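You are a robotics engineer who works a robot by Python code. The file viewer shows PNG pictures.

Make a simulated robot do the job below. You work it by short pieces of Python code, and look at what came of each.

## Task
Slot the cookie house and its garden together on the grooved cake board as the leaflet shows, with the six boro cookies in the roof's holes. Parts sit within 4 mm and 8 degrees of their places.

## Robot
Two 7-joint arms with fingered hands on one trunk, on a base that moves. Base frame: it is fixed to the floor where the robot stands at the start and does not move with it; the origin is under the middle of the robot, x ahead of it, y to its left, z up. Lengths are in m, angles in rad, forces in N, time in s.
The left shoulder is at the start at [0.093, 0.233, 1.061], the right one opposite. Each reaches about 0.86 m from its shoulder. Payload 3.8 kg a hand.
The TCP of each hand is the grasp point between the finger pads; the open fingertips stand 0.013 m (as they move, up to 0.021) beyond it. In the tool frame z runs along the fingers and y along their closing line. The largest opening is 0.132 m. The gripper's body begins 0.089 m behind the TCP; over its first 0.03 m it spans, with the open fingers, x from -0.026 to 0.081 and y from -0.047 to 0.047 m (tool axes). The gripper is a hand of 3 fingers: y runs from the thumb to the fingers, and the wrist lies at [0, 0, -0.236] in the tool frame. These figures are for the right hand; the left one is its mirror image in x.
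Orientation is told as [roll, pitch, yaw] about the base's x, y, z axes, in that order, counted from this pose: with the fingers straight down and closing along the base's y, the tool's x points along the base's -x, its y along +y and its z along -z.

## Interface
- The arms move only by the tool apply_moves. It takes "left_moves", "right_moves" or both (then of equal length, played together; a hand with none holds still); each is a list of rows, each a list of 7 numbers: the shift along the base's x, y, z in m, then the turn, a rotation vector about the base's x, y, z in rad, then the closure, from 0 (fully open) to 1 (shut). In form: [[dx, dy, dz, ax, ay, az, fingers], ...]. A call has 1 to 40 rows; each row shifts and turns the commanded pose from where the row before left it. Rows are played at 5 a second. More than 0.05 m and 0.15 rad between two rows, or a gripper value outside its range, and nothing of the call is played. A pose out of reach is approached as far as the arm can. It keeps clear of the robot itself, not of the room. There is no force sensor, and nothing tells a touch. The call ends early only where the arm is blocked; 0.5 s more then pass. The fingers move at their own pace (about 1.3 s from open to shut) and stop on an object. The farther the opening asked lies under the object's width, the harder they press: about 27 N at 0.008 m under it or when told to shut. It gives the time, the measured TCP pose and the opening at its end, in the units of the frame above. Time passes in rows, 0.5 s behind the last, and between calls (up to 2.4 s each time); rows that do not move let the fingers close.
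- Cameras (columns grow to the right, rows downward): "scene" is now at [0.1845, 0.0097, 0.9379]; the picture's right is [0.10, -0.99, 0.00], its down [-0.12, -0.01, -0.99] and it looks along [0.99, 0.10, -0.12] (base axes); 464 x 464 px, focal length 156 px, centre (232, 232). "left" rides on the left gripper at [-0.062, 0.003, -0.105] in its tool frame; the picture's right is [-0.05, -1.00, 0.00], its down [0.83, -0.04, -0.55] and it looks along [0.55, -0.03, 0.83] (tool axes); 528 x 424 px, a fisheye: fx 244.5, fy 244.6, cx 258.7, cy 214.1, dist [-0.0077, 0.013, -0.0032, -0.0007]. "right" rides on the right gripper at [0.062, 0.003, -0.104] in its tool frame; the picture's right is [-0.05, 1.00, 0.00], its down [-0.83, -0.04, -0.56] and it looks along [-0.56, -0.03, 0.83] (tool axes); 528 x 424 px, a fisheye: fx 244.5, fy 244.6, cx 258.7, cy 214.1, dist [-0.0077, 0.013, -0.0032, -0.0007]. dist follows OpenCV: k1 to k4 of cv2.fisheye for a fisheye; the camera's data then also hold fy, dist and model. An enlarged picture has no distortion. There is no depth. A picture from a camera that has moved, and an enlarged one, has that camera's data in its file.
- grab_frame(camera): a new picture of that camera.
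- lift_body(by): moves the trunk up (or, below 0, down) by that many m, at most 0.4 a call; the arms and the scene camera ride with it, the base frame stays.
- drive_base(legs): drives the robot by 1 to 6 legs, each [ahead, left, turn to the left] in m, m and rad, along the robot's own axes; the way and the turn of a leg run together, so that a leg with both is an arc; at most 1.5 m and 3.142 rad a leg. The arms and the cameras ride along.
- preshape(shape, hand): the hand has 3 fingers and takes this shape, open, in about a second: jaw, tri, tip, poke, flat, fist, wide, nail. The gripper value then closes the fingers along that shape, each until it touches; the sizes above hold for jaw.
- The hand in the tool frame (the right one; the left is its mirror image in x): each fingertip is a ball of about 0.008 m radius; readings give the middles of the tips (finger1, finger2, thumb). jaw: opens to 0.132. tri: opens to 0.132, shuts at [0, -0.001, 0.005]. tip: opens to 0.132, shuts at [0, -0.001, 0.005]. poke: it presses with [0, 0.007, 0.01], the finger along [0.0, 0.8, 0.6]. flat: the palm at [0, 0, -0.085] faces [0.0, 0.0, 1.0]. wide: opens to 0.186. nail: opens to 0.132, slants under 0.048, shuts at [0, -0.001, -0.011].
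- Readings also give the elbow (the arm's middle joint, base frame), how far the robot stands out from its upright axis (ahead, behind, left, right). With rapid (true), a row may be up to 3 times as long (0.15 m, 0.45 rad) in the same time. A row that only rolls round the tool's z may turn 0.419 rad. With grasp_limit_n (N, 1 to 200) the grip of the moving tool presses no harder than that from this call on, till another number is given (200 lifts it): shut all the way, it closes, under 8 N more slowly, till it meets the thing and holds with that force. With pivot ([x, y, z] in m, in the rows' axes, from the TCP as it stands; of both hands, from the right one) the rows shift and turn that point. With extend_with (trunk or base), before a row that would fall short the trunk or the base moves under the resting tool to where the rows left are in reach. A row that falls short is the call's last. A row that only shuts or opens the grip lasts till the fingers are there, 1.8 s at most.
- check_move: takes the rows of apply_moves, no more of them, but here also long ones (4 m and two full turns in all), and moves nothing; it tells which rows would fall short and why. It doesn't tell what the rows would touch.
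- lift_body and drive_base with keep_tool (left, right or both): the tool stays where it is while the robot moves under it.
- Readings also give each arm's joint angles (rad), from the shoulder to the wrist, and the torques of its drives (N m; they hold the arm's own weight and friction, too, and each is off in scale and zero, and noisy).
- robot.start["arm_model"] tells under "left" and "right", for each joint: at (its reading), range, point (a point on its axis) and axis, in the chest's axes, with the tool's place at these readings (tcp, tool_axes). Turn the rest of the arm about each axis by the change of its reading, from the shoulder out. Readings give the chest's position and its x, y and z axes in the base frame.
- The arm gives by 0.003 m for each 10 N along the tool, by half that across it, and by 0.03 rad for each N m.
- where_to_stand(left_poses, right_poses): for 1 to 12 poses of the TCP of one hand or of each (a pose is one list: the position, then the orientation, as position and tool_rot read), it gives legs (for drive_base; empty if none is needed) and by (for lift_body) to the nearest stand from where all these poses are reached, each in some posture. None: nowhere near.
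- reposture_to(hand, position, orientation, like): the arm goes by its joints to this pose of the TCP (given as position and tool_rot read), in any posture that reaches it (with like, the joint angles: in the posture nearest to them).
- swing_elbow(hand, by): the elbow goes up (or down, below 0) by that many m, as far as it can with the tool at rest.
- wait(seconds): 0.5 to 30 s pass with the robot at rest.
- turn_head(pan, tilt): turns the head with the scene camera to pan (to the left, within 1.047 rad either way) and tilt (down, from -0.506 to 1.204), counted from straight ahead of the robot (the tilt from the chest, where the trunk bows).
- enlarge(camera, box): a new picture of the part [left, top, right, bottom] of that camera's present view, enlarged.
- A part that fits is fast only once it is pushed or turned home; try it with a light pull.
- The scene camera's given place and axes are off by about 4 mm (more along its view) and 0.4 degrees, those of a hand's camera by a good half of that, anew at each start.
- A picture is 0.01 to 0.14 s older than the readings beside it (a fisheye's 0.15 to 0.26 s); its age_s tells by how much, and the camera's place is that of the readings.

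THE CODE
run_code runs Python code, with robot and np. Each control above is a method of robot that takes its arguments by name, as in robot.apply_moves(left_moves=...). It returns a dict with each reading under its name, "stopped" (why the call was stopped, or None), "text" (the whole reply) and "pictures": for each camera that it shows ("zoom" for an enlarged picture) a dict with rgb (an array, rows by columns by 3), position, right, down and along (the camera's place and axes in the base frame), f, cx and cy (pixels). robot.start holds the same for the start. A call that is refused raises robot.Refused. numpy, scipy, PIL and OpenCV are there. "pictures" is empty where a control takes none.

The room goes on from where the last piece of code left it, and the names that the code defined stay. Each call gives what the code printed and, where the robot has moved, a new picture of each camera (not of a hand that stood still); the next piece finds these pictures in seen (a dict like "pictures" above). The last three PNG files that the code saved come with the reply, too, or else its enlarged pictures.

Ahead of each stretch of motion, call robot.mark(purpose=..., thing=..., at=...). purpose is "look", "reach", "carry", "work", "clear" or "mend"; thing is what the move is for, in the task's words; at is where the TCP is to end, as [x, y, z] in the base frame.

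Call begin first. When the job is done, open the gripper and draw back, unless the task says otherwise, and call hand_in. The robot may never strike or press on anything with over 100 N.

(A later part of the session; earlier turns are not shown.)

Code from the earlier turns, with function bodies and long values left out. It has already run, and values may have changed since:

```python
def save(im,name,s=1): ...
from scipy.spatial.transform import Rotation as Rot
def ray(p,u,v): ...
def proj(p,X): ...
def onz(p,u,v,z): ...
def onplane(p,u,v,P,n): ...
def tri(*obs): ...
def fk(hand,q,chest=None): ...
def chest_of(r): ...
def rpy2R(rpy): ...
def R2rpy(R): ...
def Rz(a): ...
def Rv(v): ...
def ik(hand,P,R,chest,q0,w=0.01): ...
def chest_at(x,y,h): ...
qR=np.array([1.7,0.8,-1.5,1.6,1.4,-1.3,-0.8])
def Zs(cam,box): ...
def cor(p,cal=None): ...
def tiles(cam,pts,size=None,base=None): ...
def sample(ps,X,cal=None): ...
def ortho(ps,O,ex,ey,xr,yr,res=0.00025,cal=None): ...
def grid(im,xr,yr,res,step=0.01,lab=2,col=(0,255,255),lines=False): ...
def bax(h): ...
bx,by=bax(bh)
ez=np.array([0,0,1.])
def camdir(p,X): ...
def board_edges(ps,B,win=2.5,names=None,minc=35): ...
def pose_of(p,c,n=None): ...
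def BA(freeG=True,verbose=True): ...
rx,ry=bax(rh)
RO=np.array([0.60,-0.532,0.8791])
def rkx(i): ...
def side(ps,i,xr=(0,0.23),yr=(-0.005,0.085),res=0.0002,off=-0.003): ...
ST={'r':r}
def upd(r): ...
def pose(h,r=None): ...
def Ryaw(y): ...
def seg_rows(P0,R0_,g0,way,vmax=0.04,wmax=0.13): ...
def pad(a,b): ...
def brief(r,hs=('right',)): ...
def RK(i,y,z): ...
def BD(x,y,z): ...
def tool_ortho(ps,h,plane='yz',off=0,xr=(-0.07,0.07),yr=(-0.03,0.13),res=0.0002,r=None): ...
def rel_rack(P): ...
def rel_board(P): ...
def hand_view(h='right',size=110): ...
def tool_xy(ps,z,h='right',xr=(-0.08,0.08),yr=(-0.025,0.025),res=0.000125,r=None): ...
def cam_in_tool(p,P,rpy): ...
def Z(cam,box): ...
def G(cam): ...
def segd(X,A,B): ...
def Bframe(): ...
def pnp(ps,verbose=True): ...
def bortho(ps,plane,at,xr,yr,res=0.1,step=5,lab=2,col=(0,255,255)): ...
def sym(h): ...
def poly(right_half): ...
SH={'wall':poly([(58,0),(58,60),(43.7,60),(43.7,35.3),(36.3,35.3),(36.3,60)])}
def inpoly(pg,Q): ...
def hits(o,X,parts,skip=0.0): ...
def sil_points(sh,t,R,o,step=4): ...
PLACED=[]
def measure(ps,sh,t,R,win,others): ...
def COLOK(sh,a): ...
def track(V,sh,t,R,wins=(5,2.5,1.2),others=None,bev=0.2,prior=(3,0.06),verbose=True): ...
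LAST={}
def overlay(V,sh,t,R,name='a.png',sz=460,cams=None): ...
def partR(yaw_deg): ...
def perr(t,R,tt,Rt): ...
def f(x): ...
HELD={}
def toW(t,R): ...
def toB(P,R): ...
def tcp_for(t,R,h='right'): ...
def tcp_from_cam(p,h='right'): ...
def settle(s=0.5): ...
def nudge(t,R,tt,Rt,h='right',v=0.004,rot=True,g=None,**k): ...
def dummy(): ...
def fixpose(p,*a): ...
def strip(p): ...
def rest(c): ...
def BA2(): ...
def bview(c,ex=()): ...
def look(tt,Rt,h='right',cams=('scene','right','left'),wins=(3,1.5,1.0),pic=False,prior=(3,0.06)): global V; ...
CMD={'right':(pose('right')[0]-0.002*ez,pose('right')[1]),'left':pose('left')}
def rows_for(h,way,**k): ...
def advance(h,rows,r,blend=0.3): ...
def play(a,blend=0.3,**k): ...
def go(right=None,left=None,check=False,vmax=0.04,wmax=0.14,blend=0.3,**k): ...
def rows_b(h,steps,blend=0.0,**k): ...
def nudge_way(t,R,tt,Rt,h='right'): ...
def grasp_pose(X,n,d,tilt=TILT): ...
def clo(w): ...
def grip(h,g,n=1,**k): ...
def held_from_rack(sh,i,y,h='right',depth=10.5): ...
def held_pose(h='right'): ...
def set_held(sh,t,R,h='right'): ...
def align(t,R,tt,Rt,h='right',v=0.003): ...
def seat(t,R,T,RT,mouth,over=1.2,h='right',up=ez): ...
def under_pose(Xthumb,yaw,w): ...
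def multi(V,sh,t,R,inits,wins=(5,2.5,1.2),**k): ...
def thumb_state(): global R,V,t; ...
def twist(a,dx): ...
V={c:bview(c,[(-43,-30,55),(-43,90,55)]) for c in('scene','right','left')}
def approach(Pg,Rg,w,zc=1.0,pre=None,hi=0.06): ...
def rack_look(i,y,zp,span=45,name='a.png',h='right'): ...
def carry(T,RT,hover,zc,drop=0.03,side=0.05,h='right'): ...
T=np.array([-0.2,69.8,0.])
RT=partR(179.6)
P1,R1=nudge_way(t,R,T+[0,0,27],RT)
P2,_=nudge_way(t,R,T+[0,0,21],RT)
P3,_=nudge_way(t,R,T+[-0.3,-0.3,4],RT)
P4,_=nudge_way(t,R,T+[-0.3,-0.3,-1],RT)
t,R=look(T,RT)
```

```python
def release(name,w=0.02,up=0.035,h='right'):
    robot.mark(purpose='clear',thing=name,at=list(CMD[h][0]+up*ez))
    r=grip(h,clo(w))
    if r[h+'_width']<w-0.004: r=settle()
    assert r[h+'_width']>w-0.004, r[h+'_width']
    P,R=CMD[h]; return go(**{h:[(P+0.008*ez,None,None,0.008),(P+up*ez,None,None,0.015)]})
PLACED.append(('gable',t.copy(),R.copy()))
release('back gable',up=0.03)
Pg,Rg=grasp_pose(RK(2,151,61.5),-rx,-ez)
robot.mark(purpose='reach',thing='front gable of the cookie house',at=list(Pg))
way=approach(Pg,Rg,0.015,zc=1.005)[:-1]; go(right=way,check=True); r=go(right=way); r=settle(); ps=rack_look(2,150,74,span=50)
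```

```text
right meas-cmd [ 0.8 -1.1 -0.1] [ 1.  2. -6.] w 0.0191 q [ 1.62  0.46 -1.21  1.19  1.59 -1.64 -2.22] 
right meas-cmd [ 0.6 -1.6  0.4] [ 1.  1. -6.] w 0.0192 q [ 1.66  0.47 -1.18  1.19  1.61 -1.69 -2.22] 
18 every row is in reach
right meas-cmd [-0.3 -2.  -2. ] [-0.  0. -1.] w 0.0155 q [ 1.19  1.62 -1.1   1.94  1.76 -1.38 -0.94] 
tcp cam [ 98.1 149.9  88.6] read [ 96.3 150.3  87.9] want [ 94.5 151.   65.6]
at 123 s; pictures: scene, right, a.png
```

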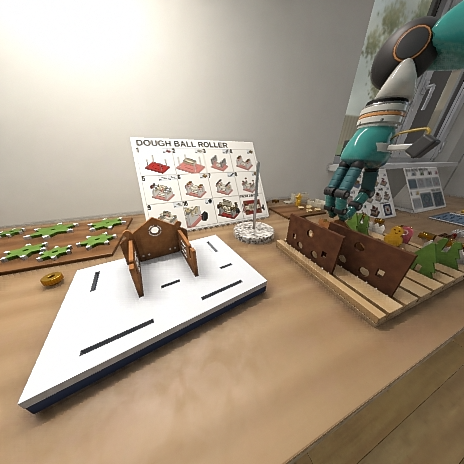

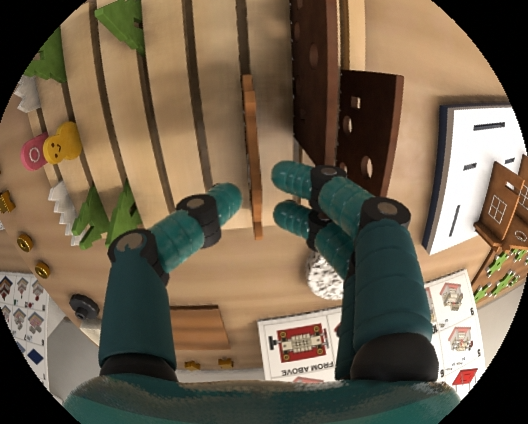

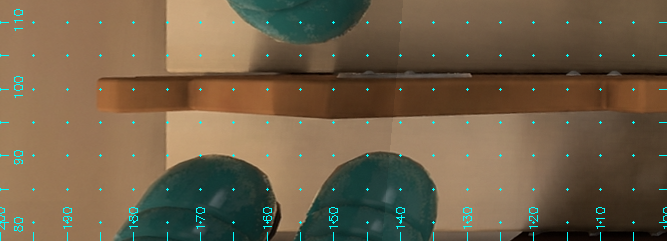

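```python
P,R=CMD['right']
r=go(right=[(P-0.0223*ez-0.0005*rx,None,None,0.008)]); r=grip('right',1.0); print(r['right_fingertips'],rel_rack(pose('right')[0]))
T=np.array([-0.2,-10.2,0.]); RT=partR(179.6)
P,Rh=CMD['right']; HELD['right']=('gable',np.array([0.0015,-0.0049,0.0762]),HELD['right'][2])
robot.mark(purpose='carry',thing='front gable of the cookie house',at=list(tcp_for(T,RT)[0]))
way=carry(T,RT,57,1.06,drop=0.025); go(right=way,check=True); r=go(right=way); r=settle(); t,R=look(T,RT,pic=True,wins=(5,2.5,1.2))
```

```text
right meas-cmd [-0.7 -1.1 -0.3] [-2. -0. -1.] w 0.0155 q [ 1.19  1.61 -1.16  1.94  1.73 -1.32 -0.93] 
right meas-cmd [-0.6 -1.  -0.1] [-2. -0. -1.] w 0.0017 q [ 1.19  1.61 -1.16  1.94  1.73 -1.32 -0.93] 
[[0.0123, 0.0085, 0.0049], [-0.0122, 0.0079, 0.0049], [0.0004, -0.0087, 0.0041]] [ 95.7384 149.7789  66.5   ]
24 every row is in reach
right meas-cmd [ 1.9 -0.5  1.5] [-2.  2. -3.] w 0.0015 q [ 1.69  0.64 -1.19  1.6   1.73 -1.68 -1.96] 
scene n 92 inl 84 mad 0.18 | right n 79 inl 78 mad 0.1 | left n 44 inl 40 mad 0.31 | sd [0.03 0.02 0.04 0.04 0.05 0.03]
pos [ 0.73 -8.77 56.43] err [ 0.93  1.43 56.43] rot err deg [ 0.98  0.69 -0.65]
in hand [ 2.09 -5.95 77.14] up [ 0.001  0.093 -0.996] u [-1.    -0.015 -0.003]
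at 130 s; pictures: scene, right, a.png
```

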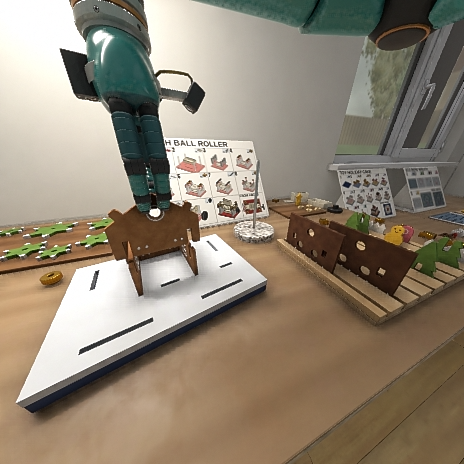

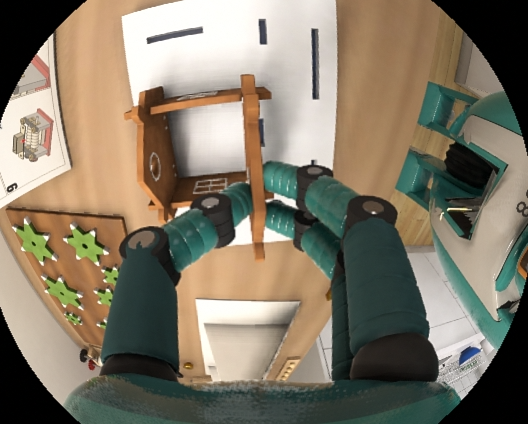

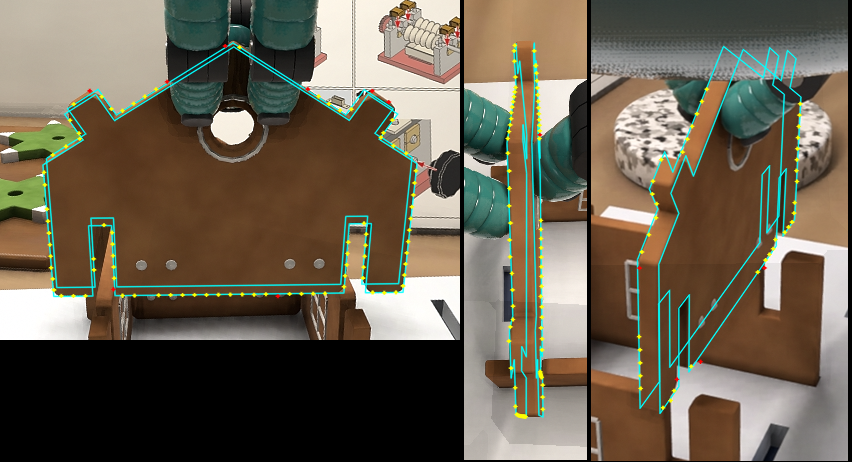

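```python
def recheck(V,extra=(),upd_=True,idx=None):
    for k,(sh,tw,Rw) in enumerate(PLACED):
        if idx is not None and k not in idx: continue
        a,b=track(V,sh,tw,Rw,(1.5,1.0),others=[p for j,p in enumerate(PLACED) if j!=k]+list(extra),prior=(1,0.02),verbose=False)
        print(sh,np.round(a,2),'drot',np.round(np.degrees(Rot.from_matrix(b@Rw.T).as_rotvec()),2),'up',np.round(b[:,1],3),'inl',sum((np.abs(LAST[c][1])<0.4).sum() for c in LAST))
        if upd_: PLACED[k]=(sh,a,b)
recheck(V,[('gable',t,R)])
P1,R1=nudge_way(t,R,T+[0,0,52.5],RT); P2,_=nudge_way(t,R,T+[0,0,48],RT); P3,_=nudge_way(t,R,T+[0,0,29],RT)
go(right=[(P1,R1,None,0.002),(P2,None,None,0.003),(P3,None,None,0.005)],blend=0); settle(); t,R=look(T,RT)
```

```text
wall [ 42.72  29.7  -10.11] drot [-0.06  0.21  0.14] up [0.004 0.001 1.   ] inl 89
wall [-42.99  30.29  -9.93] drot [ 0.18 -0.18 -0.07] up [-0.003 -0.003  1.   ] inl 98
gable [-0.69 69.67  0.47] drot [-0.23 -0.06 -0.22] up [0.001 0.003 1.   ] inl 106
right meas-cmd [-0.   0.1  0.3] [2. 3. 0.] w 0.0014 q [ 1.65  0.61 -1.22  1.6   1.7  -1.66 -1.97] 
scene n 76 inl 69 mad 0.18 | right n 79 inl 77 mad 0.08 | left n 44 inl 42 mad 0.26 | sd [0.04 0.02 0.04 0.03 0.05 0.03]
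pos [ -1.39 -12.03  28.44] err [-1.19 -1.83 28.44] rot err deg [-0.17  0.05  0.36]
in hand [ 0.88 -4.2  77.86] up [ 0.002  0.09  -0.996] u [-1.    -0.009 -0.003]
at 133 s; pictures: scene, right, a.png
```

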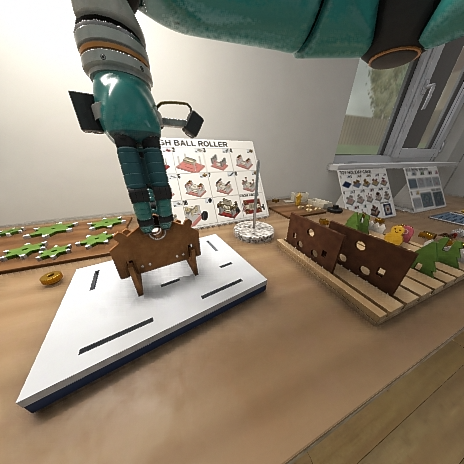

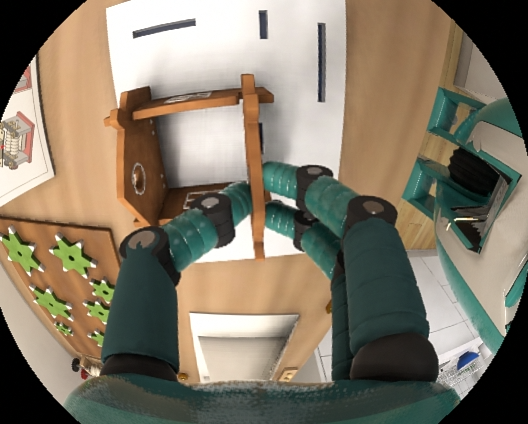

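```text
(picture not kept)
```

```python
T=np.array([-0.1,-10.0,0.]); align(t,R,T+[0,0,26.5],RT,v=0.0015); t,R=look(T,RT); recheck(V,[('gable',t,R)])
```

```text
right meas-cmd [-1.1  0.7 -0.5] [2. 6. 6.] w 0.0014 q [ 1.65  0.61 -1.22  1.59  1.69 -1.65 -1.98] 
scene n 76 inl 68 mad 0.18 | right n 77 inl 75 mad 0.09 | left n 37 inl 30 mad 0.4 | sd [0.04 0.02 0.04 0.04 0.06 0.03]
pos [-0.21 -9.83 26.68] err [-0.11  0.17 26.68] rot err deg [-0.27  0.11  0.32]
in hand [ 0.78 -4.35 77.67] up [ 0.004  0.086 -0.996] u [-1.    -0.003 -0.004]
wall [ 42.76  29.64 -10.  ] drot [-0.05  0.01 -0.07] up [0.004 0.002 1.   ] inl 77
wall [-42.7   30.28 -10.18] drot [-0.37  0.08 -0.4 ] up [-0.002  0.003  1.   ] inl 72
gable [-0.64 69.48  0.93] drot [-0.01 -0.1   0.16] up [-0.001  0.003  1.   ] inl 84
at 134 s; pictures: scene, a.png
```

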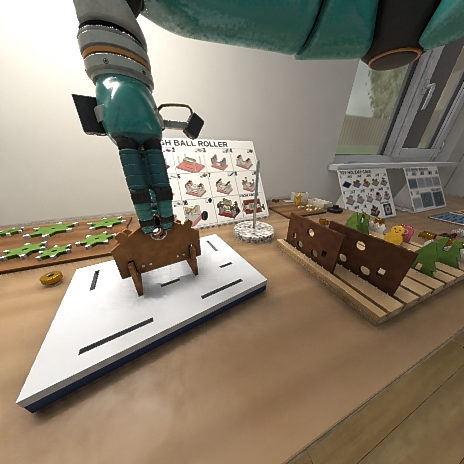

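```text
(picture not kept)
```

```python
P2,R1=nudge_way(t,R,T+[0,0,21],RT); P3,_=nudge_way(t,R,T+[0,0,4],RT); P4,_=nudge_way(t,R,T+[0,0,-1.2],RT)
go(right=[(P2,R1,None,0.002),(P3,None,None,0.0045),(P4,None,None,0.002)],blend=0); settle(); t,R=look(T,RT); recheck(V,[('gable',t,R)])
```

```text
right meas-cmd [-0.7  0.4  1.3] [2. 1. 2.] w 0.0014 q [ 1.61  0.6  -1.24  1.6   1.64 -1.62 -1.96] 
scene n 69 inl 63 mad 0.24 | right n 70 inl 62 mad 0.12 | left n 42 inl 38 mad 0.34 | sd [0.04 0.02 0.05 0.04 0.07 0.03]
pos [ 0.05 -9.17  0.41] err [0.15 0.83 0.41] rot err deg [-0.03  0.04 -0.15]
in hand [ 0.93 -5.04 75.99] up [ 0.005  0.085 -0.996] u [-1.    -0.006 -0.005]
wall [ 42.87  30.05 -10.21] drot [ 0.04 -0.1   0.05] up [0.002 0.001 1.   ] inl 79
wall [-42.91  30.69  -9.93] drot [ 0.26 -0.04  0.43] up [-0.002 -0.001  1.   ] inl 78
gable [-0.62 69.52  0.81] drot [-0.03 -0.07 -0.  ] up [-0.002  0.003  1.   ] inl 89
at 137 s; pictures: scene, right, a.png
```

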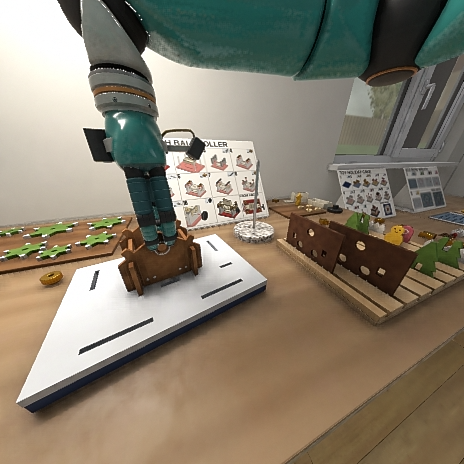

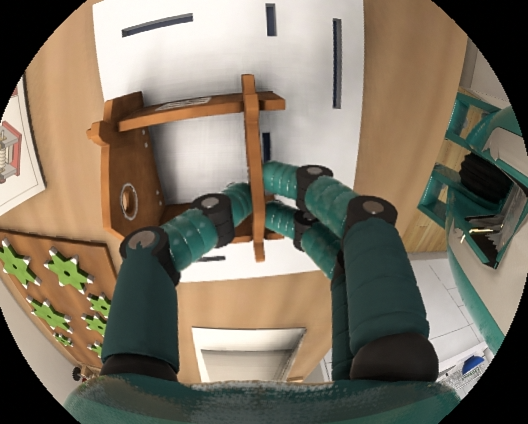

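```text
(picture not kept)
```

```python
PLACED.append(('gable',t.copy(),R.copy()))
r=release('front gable',up=0.03)
def edge_pose(Xc,e,lean,th,camup,L=0.043):
    """two-point pinch across a plate's width. Xc: middle of the pinch line; lean: horizontal unit vector towards the wrist"""
    z=-np.cos(th)*ez-np.sin(th)*lean; p=np.sin(th)*ez-np.cos(th)*lean   # p: up / away from the wrist
    ps=np.arcsin(0.012/L); sx=1 if camup else -1
    x0=sx*p; y0=np.cross(z,x0)
    y=np.cos(ps)*y0-np.sin(ps)*p; x=np.cross(y,z); R=np.stack([x,y,z],1)
    return Xc-R@np.array([sx*0.006,-0.0003,0.0045]),R
ch=chest_of(r); qn=np.array(r['right_joint angles'])
def bestik(P,R,ch,h='right'):
    out=[]
    for q7 in(-2,0,2):
        for q5 in (1.6,0.3,2.6):
            s=(qR if h=='right' else np.array([1.7,0.8,-1.5,1.6,-1.4,1.3,0])).copy(); s[6]=q7; s[4]=q5*(1 if h=='right' else -1); q,e,er,m=ik(h,P,R,ch,s)
            if e<1e-3 and er<0.01 and not any(np.abs(q-o[0]).max()<0.3 for o in out): out.append((q,m))
    return out
for camup in (True,False):
    for th in (40,):
        a=np.radians(th)
        for nm,(P,R) in {'rackL':edge_pose(RK(7,114.5,25),ry,-rx,a,camup),'rackR':edge_pose(RK(7,114.5,25),ry,rx,a,camup),'board':edge_pose(BD(0,-23,38),bx,-by,a,camup)}.items():
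            print(camup,th,nm,np.round(P-0.236*R[:,2],3),[(np.round(q,2),round(m,2)) for q,m in bestik(P,R,ch)])
for th in (30,35,40,45):
    P,R=edge_pose(BD(0,-23,38),bx,-by,np.radians(th),False); go(right=[(P+0.06*ez-0.02*by,R,None),(P,None,None)],check=True)
```

```text
right meas-cmd [ 0.9 -1.   0. ] [1. 3. 2.] w 0.0199 q [ 1.61  0.6  -1.25  1.6   1.64 -1.62 -1.96] 
right meas-cmd [-0.9  0.5  0.2] [4. 2. 1.] w 0.0202 q [ 1.66  0.62 -1.23  1.59  1.7  -1.65 -1.97] 
True 40 rackL [ 0.736 -0.643  1.085] [(array([ 1.28,  1.62, -1.59,  1.98,  1.02, -1.53, -2.02]), np.float64(0.48))]
True 40 rackR [ 0.785 -0.957  1.085] [(array([ 0.54,  1.42, -0.54,  0.8 ,  2.2 , -1.74, -0.24]), np.float64(0.27))]
True 40 board [ 0.563 -0.303  1.103] [(array([ 1.96,  0.58, -1.94,  2.27,  0.75, -1.27, -2.18]), np.float64(0.24)), (array([ 0.4 , -0.14, -0.56,  2.24, -0.35, -1.89,  2.2 ]), np.float64(0.12))]
False 40 rackL [ 0.733 -0.643  1.085] [(array([ 1.23,  1.62, -1.53,  1.99,  1.01, -1.54,  0.55]), np.float64(0.46))]
False 40 rackR [ 0.788 -0.956  1.085] [(array([ 0.6 ,  1.44, -0.67,  0.79,  2.26, -1.72,  2.31]), np.float64(0.29))]
False 40 board [ 0.564 -0.306  1.103] [(array([ 1.77,  0.65, -1.77,  2.28,  0.71, -1.41,  0.23]), np.float64(0.23)), (array([ 0.32, -0.25, -0.51,  2.24,  2.71,  1.83,  1.5 ]), np.float64(0.15))]
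13 every row is in reach
13 every row is in reach
13 every row is in reach
13 every row is in reach
at 139 s; pictures: scene, right
```

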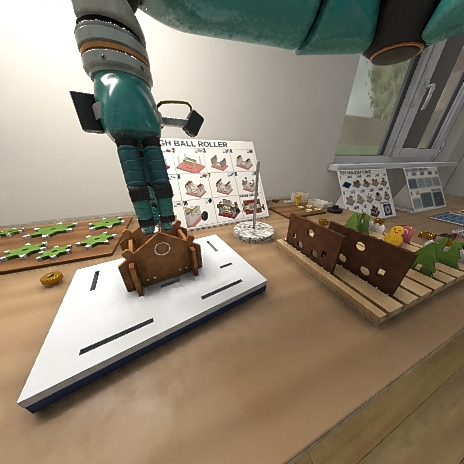

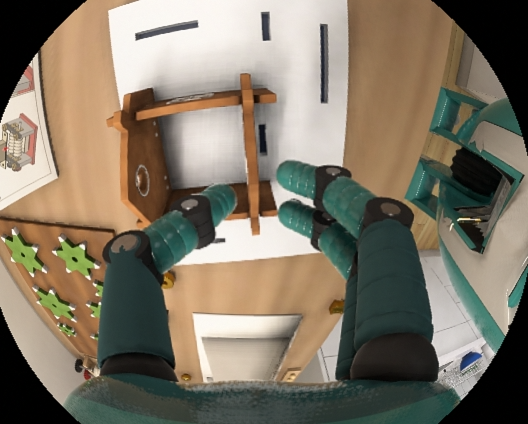

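```python
SH['door']=poly([(14,0),(14,35.5)]+[(14*np.cos(a),35.5+14*np.sin(a)) for a in np.radians([18,36,54,72])]+[(0,49.5)])
SH['roof']=poly([(64,0),(64,86.5)])
SH['treeL']=poly([(26,0),(26,10),(16,32),(20.5,32),(12,50),(15,50),(10,61),(3.75,61),(3.75,35.5)])
SH['treeU']=poly([(3.75,26.3),(3.75,0),(26,0),(17,23),(21,23),(12.5,41),(15.5,41),(2,72)])
SH['man']=poly([(12,0),(12,10),(16,17),(17,24),(14.5,31),(10,35),(11.3,44),(8,53),(0,56.5)])
SH['fence']=poly([(35,0),(35,28),(28,37),(21,28),(14,37),(7,28),(0,37)])
def RKpart(sh,i,y):
    P,R=toB(RK(i,y,-10),np.stack([ry,ez,np.cross(ry,ez)],1)); return (sh,P,R)
RACK={'roof1':RKpart('roof',0,149.5),'roof2':RKpart('roof',1,79.5),'U1':RKpart('treeU',4,36.8),'U2':RKpart('treeU',5,192),'L1':RKpart('treeL',6,36.8),'L2':RKpart('treeL',6,192),
      'man':RKpart('man',6,114.5),'door':RKpart('door',7,114.5),'f1':RKpart('fence',7,41),'f2':RKpart('fence',7,188)}
def sdf(part,X):
    sh,t,R=part; L=(X-t)@R; pg=SH[sh]; a=pg[None]; b=np.roll(pg,-1,0)[None]; q=L[:,None,:2]
    s=np.clip(((q-a)*(b-a)).sum(2)/((b-a)**2).sum(2),0,1); d2=np.linalg.norm(q-a-s[...,None]*(b-a),axis=2).min(1)*np.where(inpoly(pg,L[:,:2]),-1,1)
    dz=np.abs(L[:,2])-3; return np.hypot(np.maximum(d2,0),np.maximum(dz,0))+np.minimum(np.maximum(d2,dz),0)
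def hand_model(w,h='right'):
    yt=w/2+8.6; sl=13.3-0.11*(w-20); out=[]
    def cap(nm,a,b,ra,rb,n=6):
        for s in np.linspace(0,1,n): out.append((nm,np.array(a)*(1-s)+np.array(b)*s,ra*(1-s)+rb*s))
    for nm,x in (('f1',12),('f2',-12)):
        A=(x,yt,5);Bq=(x,yt+sl,-14);C=(x,43.5+0.25*(w-20),-43);D=(x*1.15,33,-90)
        cap(nm+'d',A,Bq,8,8); cap(nm+'m',Bq,C,8.5,9.5); cap(nm+'p',C,D,10,11)
    A=(0,-yt,4);Bq=(0,-yt-sl+2.5,-14.5);C=(0,-47-0.25*(w-20),-41);D=(0,-30,-88)
    cap('td',A,Bq,8.5,8.5); cap('tm',Bq,C,9,10.5); cap('tp',C,D,11,12)
    for y in(-24,0,24): cap('body',(0,y,-112),(0,y*0.4,-170),26,30)
    cap('wrist',(0,0,-170),(0,0,-236),38,48); cap('cam',(62,0,-108),(72,0,-125),17,17,2)
    X=np.array([o[1] for o in out]); X[:,0]*=1 if h=='right' else -1
    return [o[0] for o in out],X,np.array([o[2] for o in out])
def clear(P,R,w,parts,floor=0,h='right',top=4):
    nm,X,rad=hand_model(w,h); Pb,Rb=toB(P,R); X=Pb+X@Rb.T; res={}
    for k,p in (parts.items() if isinstance(parts,dict) else enumerate(parts)):
        d=sdf(p,X)-rad; i=np.argmin(d); res[f'{p[0]}{k}:{nm[i]}']=round(float(d[i]),1)
    d=X[:,2]-rad-floor; i=np.argmin(d); res['floor:'+nm[i]]=round(float(d[i]),1)
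    return sorted(res.items(),key=lambda x:x[1])[:top]
for th in (36,40,44):
    a=np.radians(th)
    for w in (24,31):
        P,R=edge_pose(RK(7,114.5,24.5),ry,-rx,a,True); print(th,w,'rack',clear(P,R,w,{k:v for k,v in RACK.items() if k!='door'},floor=-5.9))
        P,R=edge_pose(BD(0,-23,26),bx,-by,a,True); print(th,w,'board',clear(P,R,w,PLACED))
P,R=edge_pose(BD(0,-23,24),bx,-by,np.radians(42),True); go(right=[(P+0.075*ez-0.02*by,R,None),(P,None,None)],check=True)
```

```text
36 24 rack [('floor:f2d', 2.5), ('manman:f2d', 3.3), ('fencef1:f1d', 8.5), ('fencef2:td', 9.9)]
36 24 board [('wall1:tm', -0.8), ('gable3:td', 2.6), ('wall0:f1m', 2.8), ('floor:f2d', 4.0)]
36 31 rack [('floor:f2d', 1.9), ('manman:f2d', 4.5), ('fencef1:f1d', 5.8), ('fencef2:td', 7.3)]
36 31 board [('wall1:tm', -2.7), ('wall0:f1d', 1.3), ('gable3:td', 1.8), ('floor:f2d', 3.4)]
40 24 rack [('floor:f2d', 1.2), ('manman:f2d', 3.3), ('fencef1:f1d', 8.3), ('fencef2:td', 9.8)]
40 24 board [('wall1:tm', 0.3), ('gable3:td', 2.6), ('floor:f2d', 2.8), ('wall0:f1d', 3.3)]
40 31 rack [('floor:f2d', 0.6), ('manman:f2d', 4.5), ('fencef1:f1d', 5.6), ('fencef2:td', 7.3)]
40 31 board [('wall1:tm', -1.3), ('wall0:f1d', 1.5), ('gable3:td', 1.9), ('floor:f2d', 2.1)]
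44 24 rack [('floor:f2d', 0.1), ('manman:f2d', 3.1), ('fencef1:f1d', 8.1), ('fencef2:td', 9.7)]
44 24 board [('wall1:tm', 1.5), ('floor:f2d', 1.6), ('gable3:f1d', 2.6), ('wall0:f1d', 3.7)]
44 31 rack [('floor:f2d', -0.6), ('manman:f2d', 4.8), ('fencef1:f1d', 5.5), ('fencef2:td', 7.3)]
44 31 board [('wall1:tm', -0.5), ('floor:f2d', 0.9), ('wall0:f1d', 1.8), ('gable3:td', 1.9)]
13 every row is in reach
at 139 s; pictures: scene
```

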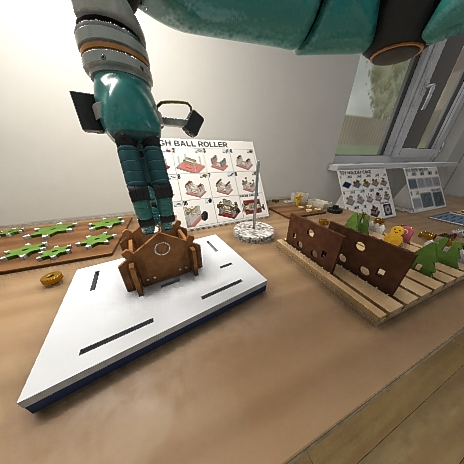

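```python
thd=np.radians(43)
Pg,Rg=edge_pose(RK(7,114.5,25.5),ry,-rx,thd,True)
P,R=CMD['right']
robot.mark(purpose='reach',thing='door of the cookie house',at=list(Pg))
A=P+0.03*bx; A[2]=1.015; Bp=Pg-0.03*rx; Bp[2]=1.005
way=[(A,None,clo(0.033)),(Bp,Rg,None,0.048),(Pg+0.06*ez,None,None,0.03),(Pg+0.028*ez,None,None,0.016)]
go(right=way,check=True); r=go(right=way); r=settle(); print(r['right_fingertips'])
def tips_from_cam(ps,h='right'):
    Pc,Rc=tcp_from_cam(ps[0],h); w=ST['r'][h+'_width']; yt=w/2+0.0086; s=1 if h=='right' else -1
    return [Pc+Rc@np.array(f) for f in ([s*0.012,yt-0.0003,0.005],[-s*0.012,yt-0.0003,0.005],[0,-yt-0.0003,0.004])]
ps=tiles('right',[RK(7,114.5+a,z)+b*rx for a in(-50,50) for b in(-0.05,0.02) for z in(0,60)],size=130,base=rest('right'))
print([np.round(rel_rack(x),1) for x in tips_from_cam(ps)],rel_rack(cor(ps[0])['position']))
xr=(0.24,0.32);yr=(0.065,0.165)
save(np.hstack([grid(ortho(ps,RO+z*ez,rx,ry,xr,yr,0.00016),xr,yr,0.00016,step=0.005) for z in (0,0.0255,0.0535)]),'a.png')
```

```text
16 every row is in reach
right meas-cmd [ 0.8 -0.4 -1.1] [ 0.  7. -2.] w 0.0324 q [ 1.31  1.63 -1.57  2.01  1.02 -1.62 -2.04] 
[[0.0116, 0.0247, 0.0055], [-0.0117, 0.0245, 0.0055], [0.0002, -0.0248, 0.0037]]
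[array([290.2,  89.8,  52.2]), array([273.4,  96.5,  36.5]), array([291.5, 140.8,  54.2])] [256.3539  97.4755 167.5757]
at 143 s; pictures: scene, right, a.png
```

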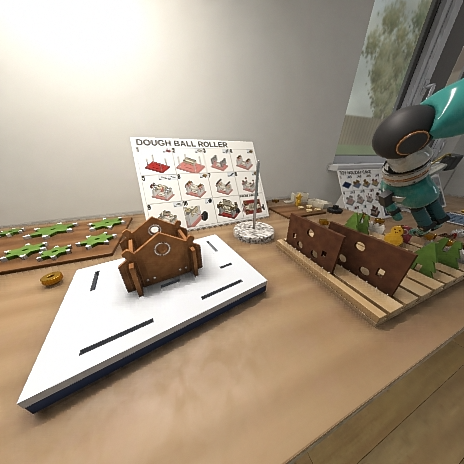

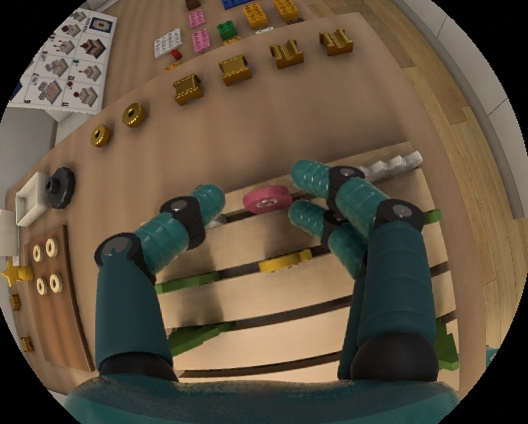

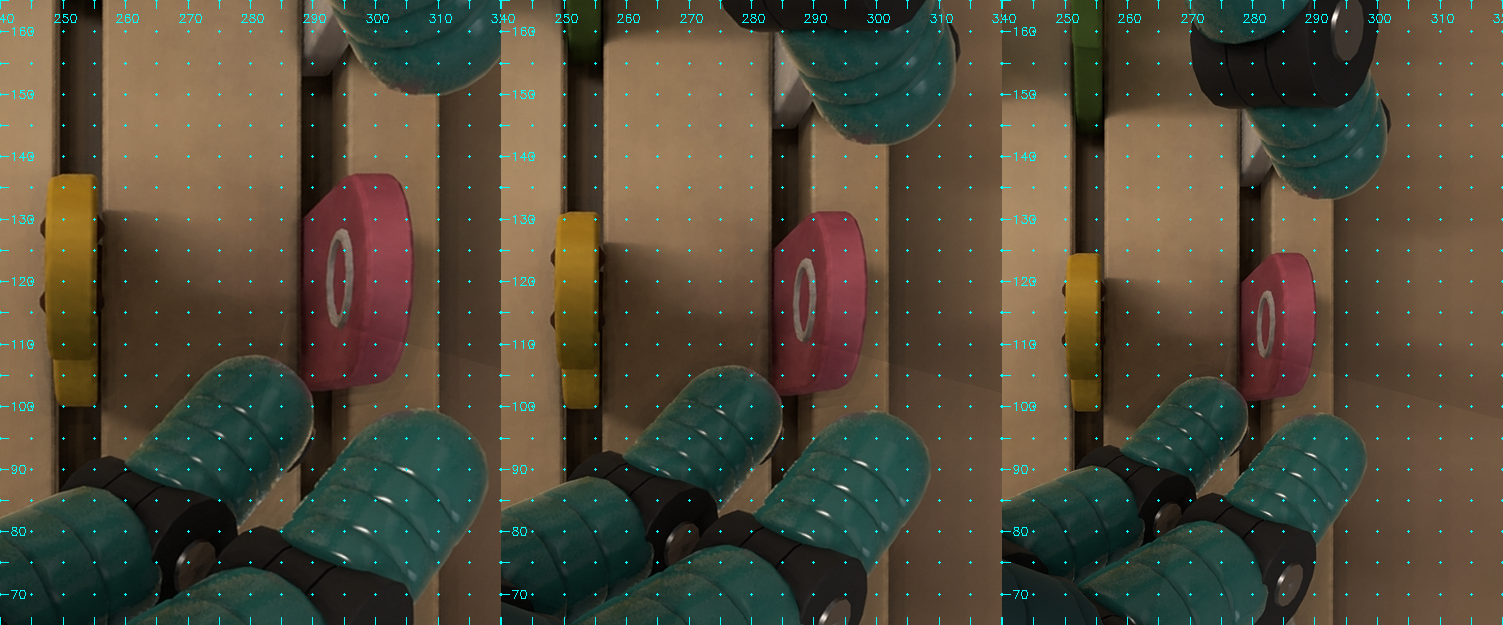

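```python
P,R=CMD['right']
r=go(right=[(P-0.018*ez+0.0004*rx+0.0008*ry,None,None,0.009),(P-0.0272*ez+0.0004*rx+0.0008*ry,None,None,0.005)],blend=0); r=settle()
ps=tiles('right',[RK(7,114.5+a,z)+b*rx for a in(-40,40) for b in(-0.045,0.02) for z in(0,40)],size=110,base=rest('right'))
print([np.round(rel_rack(x),1) for x in tips_from_cam(ps)],rel_rack(cor(ps[0])['position']),r['right_fingertips'])
xr=(0.245,0.315);yr=(0.075,0.155)
save(np.hstack([grid(ortho(ps,RO+z*ez,rx,ry,xr,yr,0.00014),xr,yr,0.00014,step=0.005) for z in (0,0.0255)]),'a.png')
```

```text
right meas-cmd [ 0.1 -0.7  1.3] [ 0.  6. -4.] w 0.0326 q [ 1.26  1.59 -1.59  1.98  0.99 -1.58 -2.  ] 
[array([291.4,  90.8,  26.8]), array([274.6,  97.4,  11.1]), array([292.6, 142.3,  28.9])] [257.2916  98.8413 142.1773] [[0.0116, 0.0247, 0.0055], [-0.0124, 0.0242, 0.0043], [0.0002, -0.0248, 0.0037]]
at 145 s; pictures: scene, right, a.png
```

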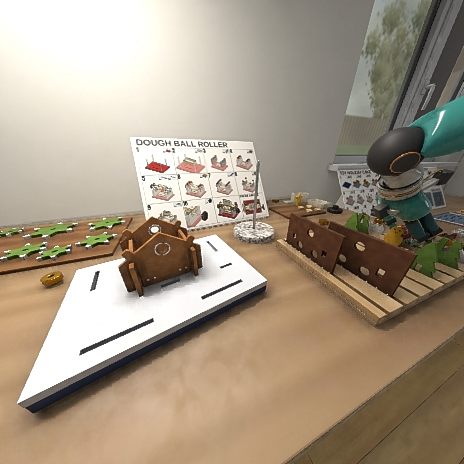

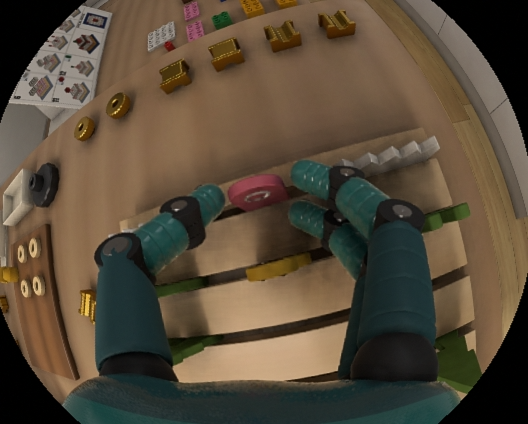

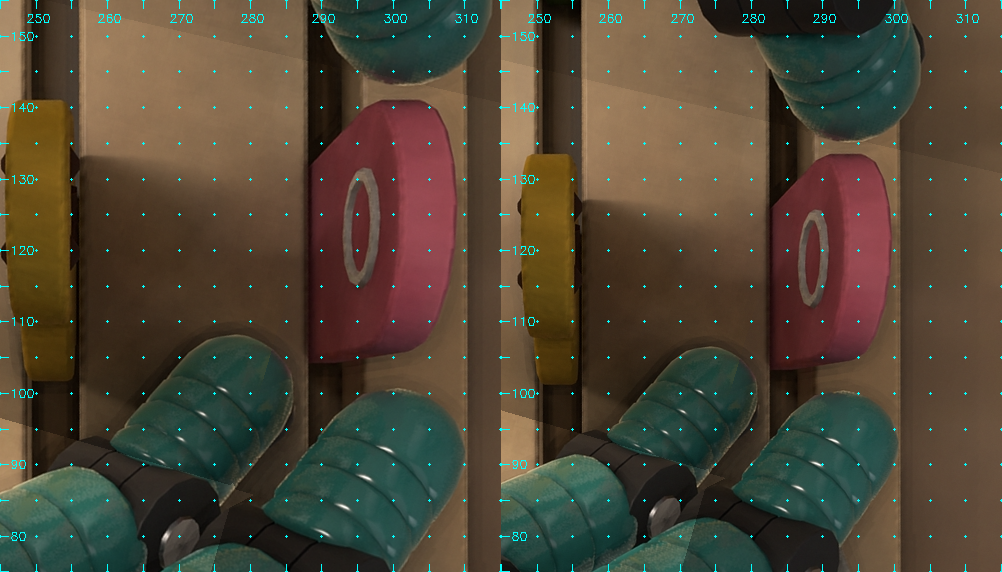

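```python
P,R=CMD['right']
r=go(right=[(P-0.002*ez-0.0006*rx+0.0004*ry,None,None,0.005)],blend=0)
r=grip('right',clo(0.019),grasp_limit_n=4); print(r['right_fingertips']); r=settle(); print(r['right_width'])
ps=tiles('right',[RK(7,114.5+a,z)+b*rx for a in(-40,40) for b in(-0.045,0.02) for z in(0,40)],size=110,base=rest('right'))
save(np.hstack([grid(ortho(ps,RO+z*ez,rx,ry,xr,yr,0.00016),xr,yr,0.00016,step=0.005) for z in (0.0255,)]),'a.png')
```

```text
right meas-cmd [ 0.2 -1.5  2.9] [-3.  6. -2.] w 0.0337 q [ 1.26  1.59 -1.59  1.98  0.99 -1.58 -2.  ] 
right meas-cmd [-1.  -1.   1.6] [-1.  6. -1.] w 0.0241 q [ 1.26  1.59 -1.59  1.98  0.99 -1.58 -2.  ] 
[[0.0123, 0.0195, 0.0049], [-0.0122, 0.0183, 0.0034], [-0.0003, -0.0201, 0.0037]]
0.024
at 147 s; pictures: scene, right, a.png
```

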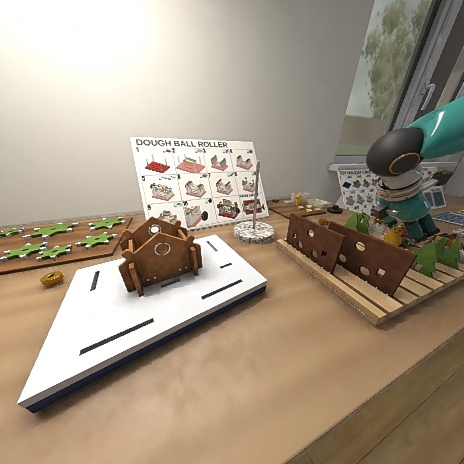

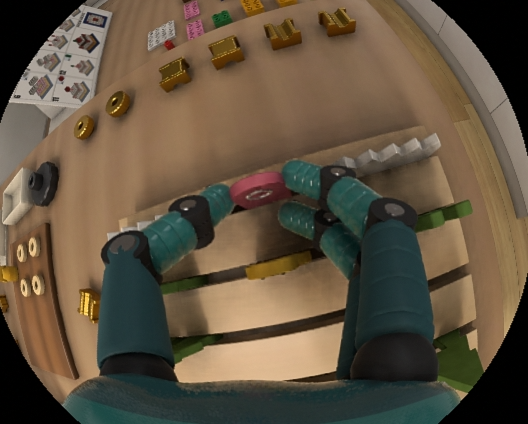

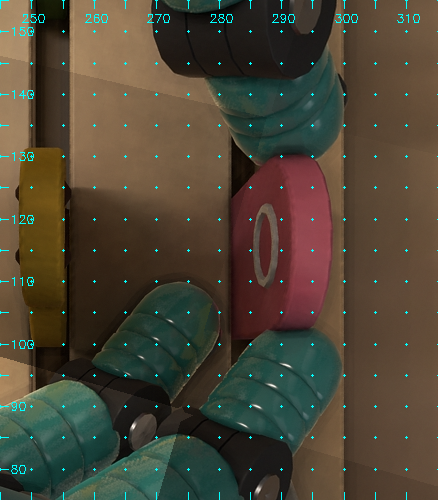

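```python
held_from_rack('door',7,115,depth=10)
T=np.array([0,-23,-10.]); RT=partR(180)
robot.mark(purpose='carry',thing='door of the cookie house',at=list(tcp_for(T,RT)[0]))
P,R=CMD['right']
r=go(right=[(P+0.006*ez,None,None,0.003),(P+0.018*ez,None,None,0.006)],blend=0); r=settle(); print(r['right_width'])
ps=tiles('right',[RK(7,114.5+a,z)+b*rx for a in(-40,40) for b in(-0.045,0.02) for z in(0,60)],size=110,base=rest('right'))
save(np.hstack([grid(ortho(ps,RO+z*ez,rx,ry,xr,yr,0.00016),xr,yr,0.00016,step=0.005) for z in (0.0435,)]),'a.png')
```

```text
right meas-cmd [-0.8 -0.8  0. ] [3. 6. 0.] w 0.0232 q [ 1.29  1.62 -1.57  2.    1.01 -1.61 -2.02] 
0.0232
at 149 s; pictures: scene, right, a.png
```

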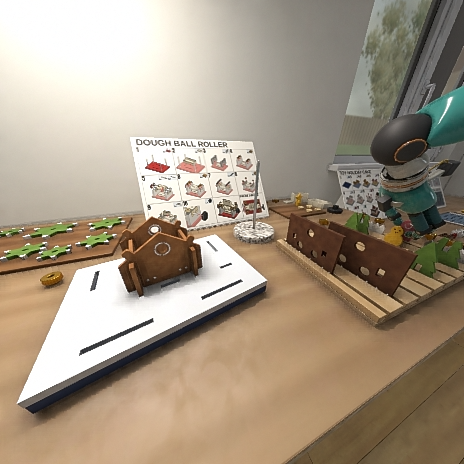

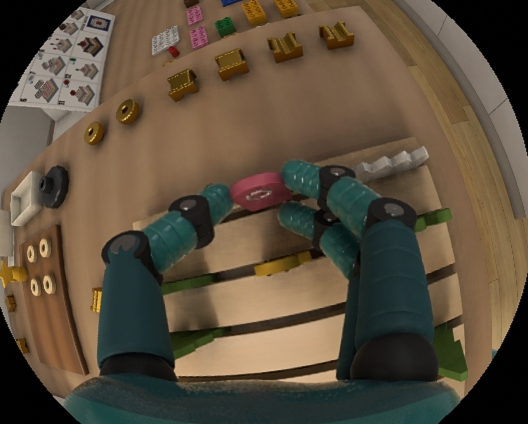

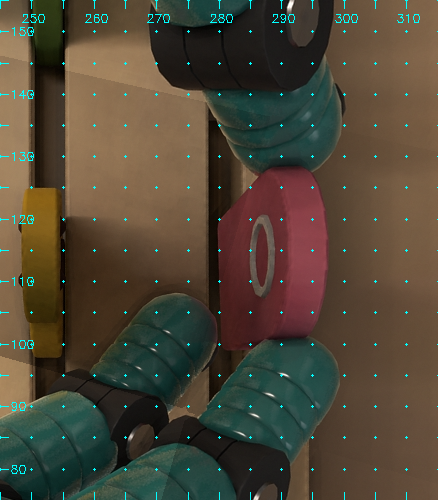

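```python
Pt,Rt=tcp_for(T+[0,-6,19],RT); P,R=CMD['right']
A=P.copy(); A[2]=0.975; A2=P-0.04*rx; A2[2]=1.008; Bp=Pt+0.09*bx-0.008*by; Bp[2]=1.012; C=Pt+0.052*ez+0.012*bx-0.004*by
way=[(A,None,None,0.026),(A2,None,None,0.03),(Bp,Rv(-0.2*ez)@Rt,None,0.04),(C,Rt,None,0.028),(Pt+0.014*ez,None,None,0.015),(Pt,None,None,0.007)]
go(right=way,check=True); r=go(right=way); r=settle(); print(r['right_width']); t,R=look(T,RT,pic=True,wins=(4,2,1.2),prior=(3,0.08))
```

```text
26 right hand would fall short: row 13, 15 (row 13: joint 3, 4 at its end (1 is at the shoulder); short by 0.033 m and 0.14 rad; another posture of the arm reaches the last pose; with extend_with the robot looks for a place from which the rows are in reach)
RESET cmd [  36.0422 -245.113    84.1124]
right meas-cmd [  36.  -245.1   84.1] [   0.    1. -812.] w 0.0232 q [ 2.6   0.85 -2.56  2.52  1.1  -1.09 -1.71] 
['right hand out of reach, approached as far as the arm can: row 13 (row 13: joint 3, 4 at its end (1 is at the shoulder); short by 0.023 m and 0.087 rad)']
0.0232
scene n 25 inl 19 mad 0.27 | right n 26 inl 24 mad 0.04 | sd [0.05 0.06 0.08 0.17 0.15 0.33]
pos [248.74 -83.41  88.48] err [248.74 -60.41  98.48] rot err deg [  0.59  -0.78 -45.57]
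in hand [-18.25   9.28  33.07] up [ 0.642 -0.194 -0.742] u [-0.296 -0.955 -0.006]
at 154 s; pictures: scene, right, a.png
```

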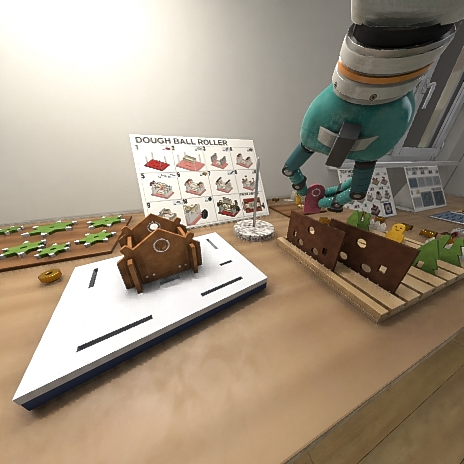

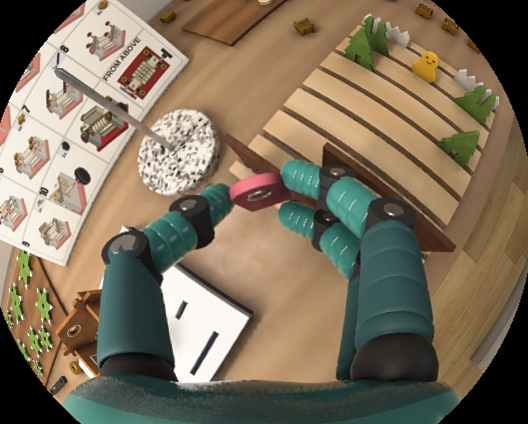

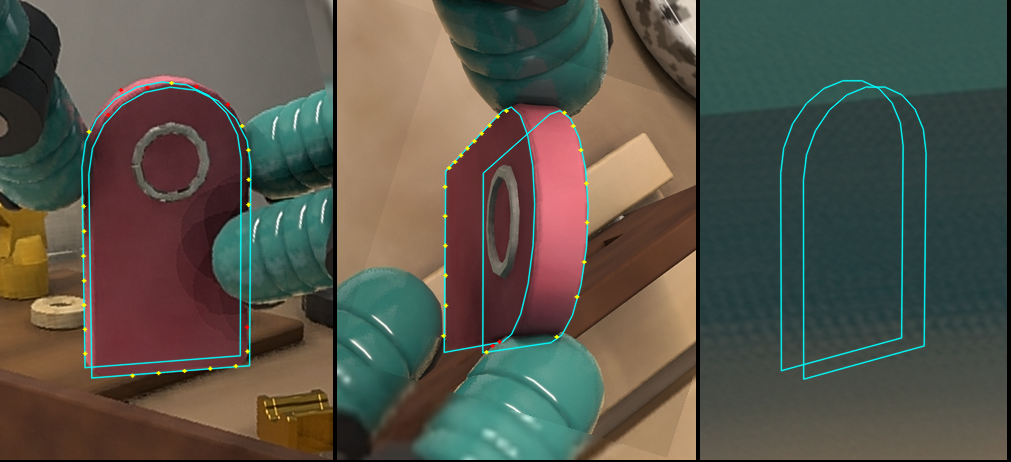

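```python
SH['door']=poly([(14,0),(14,36.6)]+[(14*np.cos(a),36.6+14*np.sin(a)) for a in np.radians([22.5,45,67.5])]+[(0,50.6)])
t,R=track(V,'door',t,R,(1.5,1.0)); set_held('door',t,R)
def ok(right=None,left=None,**k):
    r=go(right=right,left=left,check=True,**k); return 'every row is in reach' in r['text']
def safe(right=None,left=None,**k):
    kk={a:b for a,b in k.items() if a in('vmax','wmax')}
    assert ok(right,left,**kk),'path not in reach'
    return go(right=right,left=left,**k)
print(r['right_elbow'],CMD['right'][0]-0.236*CMD['right'][1][:,2])
Pt,Rt=tcp_for(T+[0,-6,19],RT)
cands={}
for nm,mid,yw in [('a',(120,-45,88),-40),('b',(100,-50,80),-30),('c',(140,-30,90),-45)]:
    Pm,Rm=tcp_for(mid,partR(180+yw)); Pn,Rn=tcp_for((30,-42,52),partR(170))
    cands[nm]=[(Pm,Rm,None,0.035),(Pn,Rn,None,0.028),(Pt+0.012*ez,Rt,None,0.015),(Pt,None,None,0.006)]; ok(cands[nm])
```

```text
scene n 23 inl 20 mad 0.13 | right n 23 inl 22 mad 0.08 | sd [0.05 0.05 0.07 0.16 0.14 0.36]
in hand [-18.23   9.28  33.09] up [ 0.638 -0.191 -0.746] u [-0.293 -0.956 -0.006]
[0.5927, -0.5695, 1.447] [ 0.5926 -0.4282  1.1842]
13 every row is in reach
13 every row is in reach
14 every row is in reach
at 154 s; pictures: scene
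```

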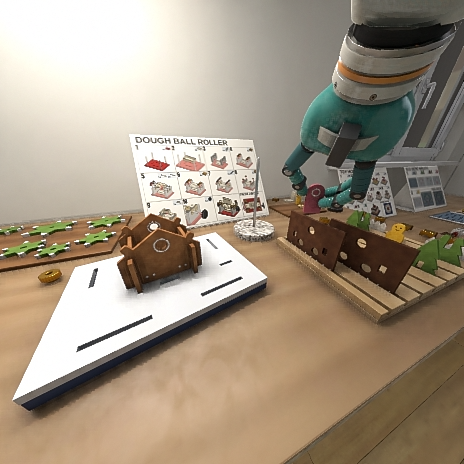

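```python
def path_clear(way,w,parts,h='right',floor=0):
    P,R=CMD[h]; rows=rows_for(h,way); worst={}
    for rw in rows:
        for s in (0.5,1):
            Pn=P+s*np.array(rw[:3]); Rn=Rv(s*np.array(rw[3:6]))@R
            for k,v in clear(Pn,Rn,w,parts,floor,h,top=3): worst[k]=min(v,worst.get(k,99))
        P,R=Pn,Rn
    return sorted(worst.items(),key=lambda x:x[1])[:4]
print(path_clear(cands['b'],24,PLACED))
assert path_clear(cands['b'],24,PLACED)[0][1]>3
r=safe(cands['b']); r=settle(); print(r['right_width'],r['right_elbow']); t,R=look(T,RT,pic=True,wins=(4,2,1.2),prior=(3,0.03))
```

```text
[('wall1:td', 5.6), ('gable3:td', 8.3), ('wall0:f1d', 8.9), ('wall0:f2d', 27.9)]
13 every row is in reach
right meas-cmd [ 0.4 -2.9 -1.4] [-3.  1. -1.] w 0.0232 q [ 2.22  0.44 -2.16  2.31  0.74 -1.1  -1.89] 
0.0232 [0.6532, -0.4448, 1.3499]
scene n 3 inl 2 mad 0.17 | right n 28 inl 23 mad 0.08 | left n 14 inl 12 mad 0.36 | sd [0.08 0.07 0.18 0.1  0.26 0.27]
pos [  2.43 -31.95   7.33] err [ 2.43 -8.95 17.33] rot err deg [-0.04  0.18  0.49]
in hand [-20.54  11.61  32.19] up [ 0.639 -0.188 -0.746] u [-0.297 -0.955 -0.014]
at 157 s; pictures: scene, right, a.png
```

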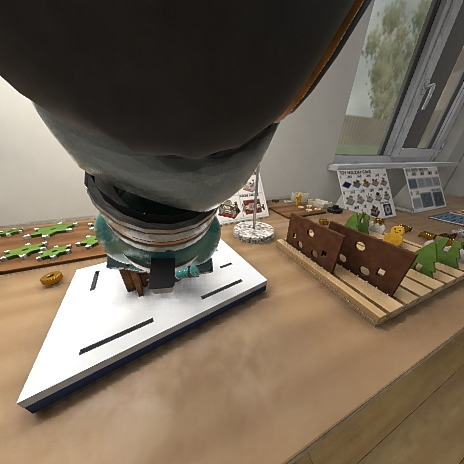

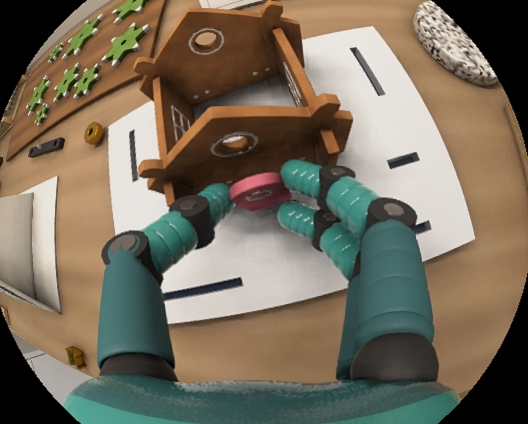

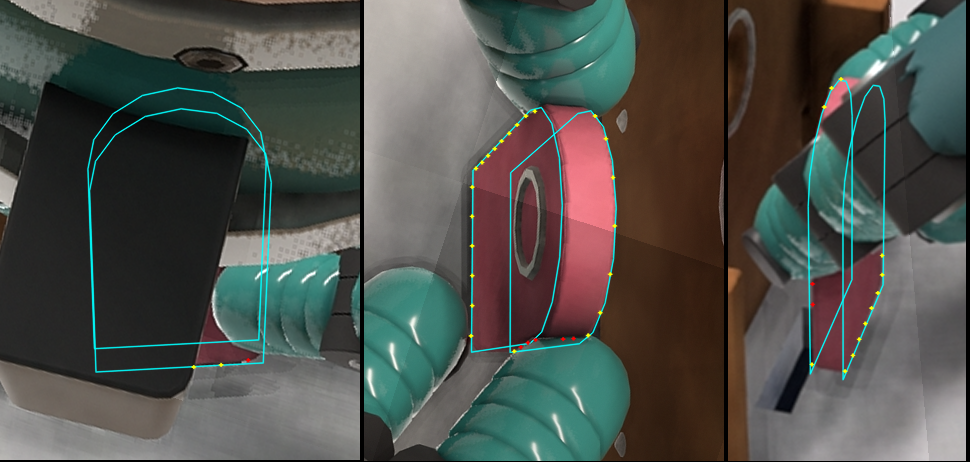

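```python
P1,R1=nudge_way(t,R,T+[0,-2.5,15],RT); P2,_=nudge_way(t,R,T+[0,0,12],RT)
safe([(P1,R1,None,0.004),(P2,None,None,0.002)],blend=0); settle(); t,R=look(T,RT,cams=('right','left'),prior=(3,0.02),pic=True)
```

```text
4 every row is in reach
right meas-cmd [-0.6 -2.  -0.7] [-4. -7. -1.] w 0.0234 q [ 2.21  0.42 -2.17  2.27  0.74 -1.1  -1.9 ] 
right n 26 inl 23 mad 0.09 | left n 12 inl 6 mad 0.57 | sd [0.12 0.13 0.44 0.14 0.34 0.3 ]
pos [  0.17 -23.47   1.52] err [ 0.17 -0.47 11.52] rot err deg [ 0.48 -0.17  0.42]
in hand [-21.13  11.97  32.23] up [ 0.632 -0.188 -0.752] u [-0.304 -0.953 -0.017]
at 159 s; pictures: scene, right, a.png
```

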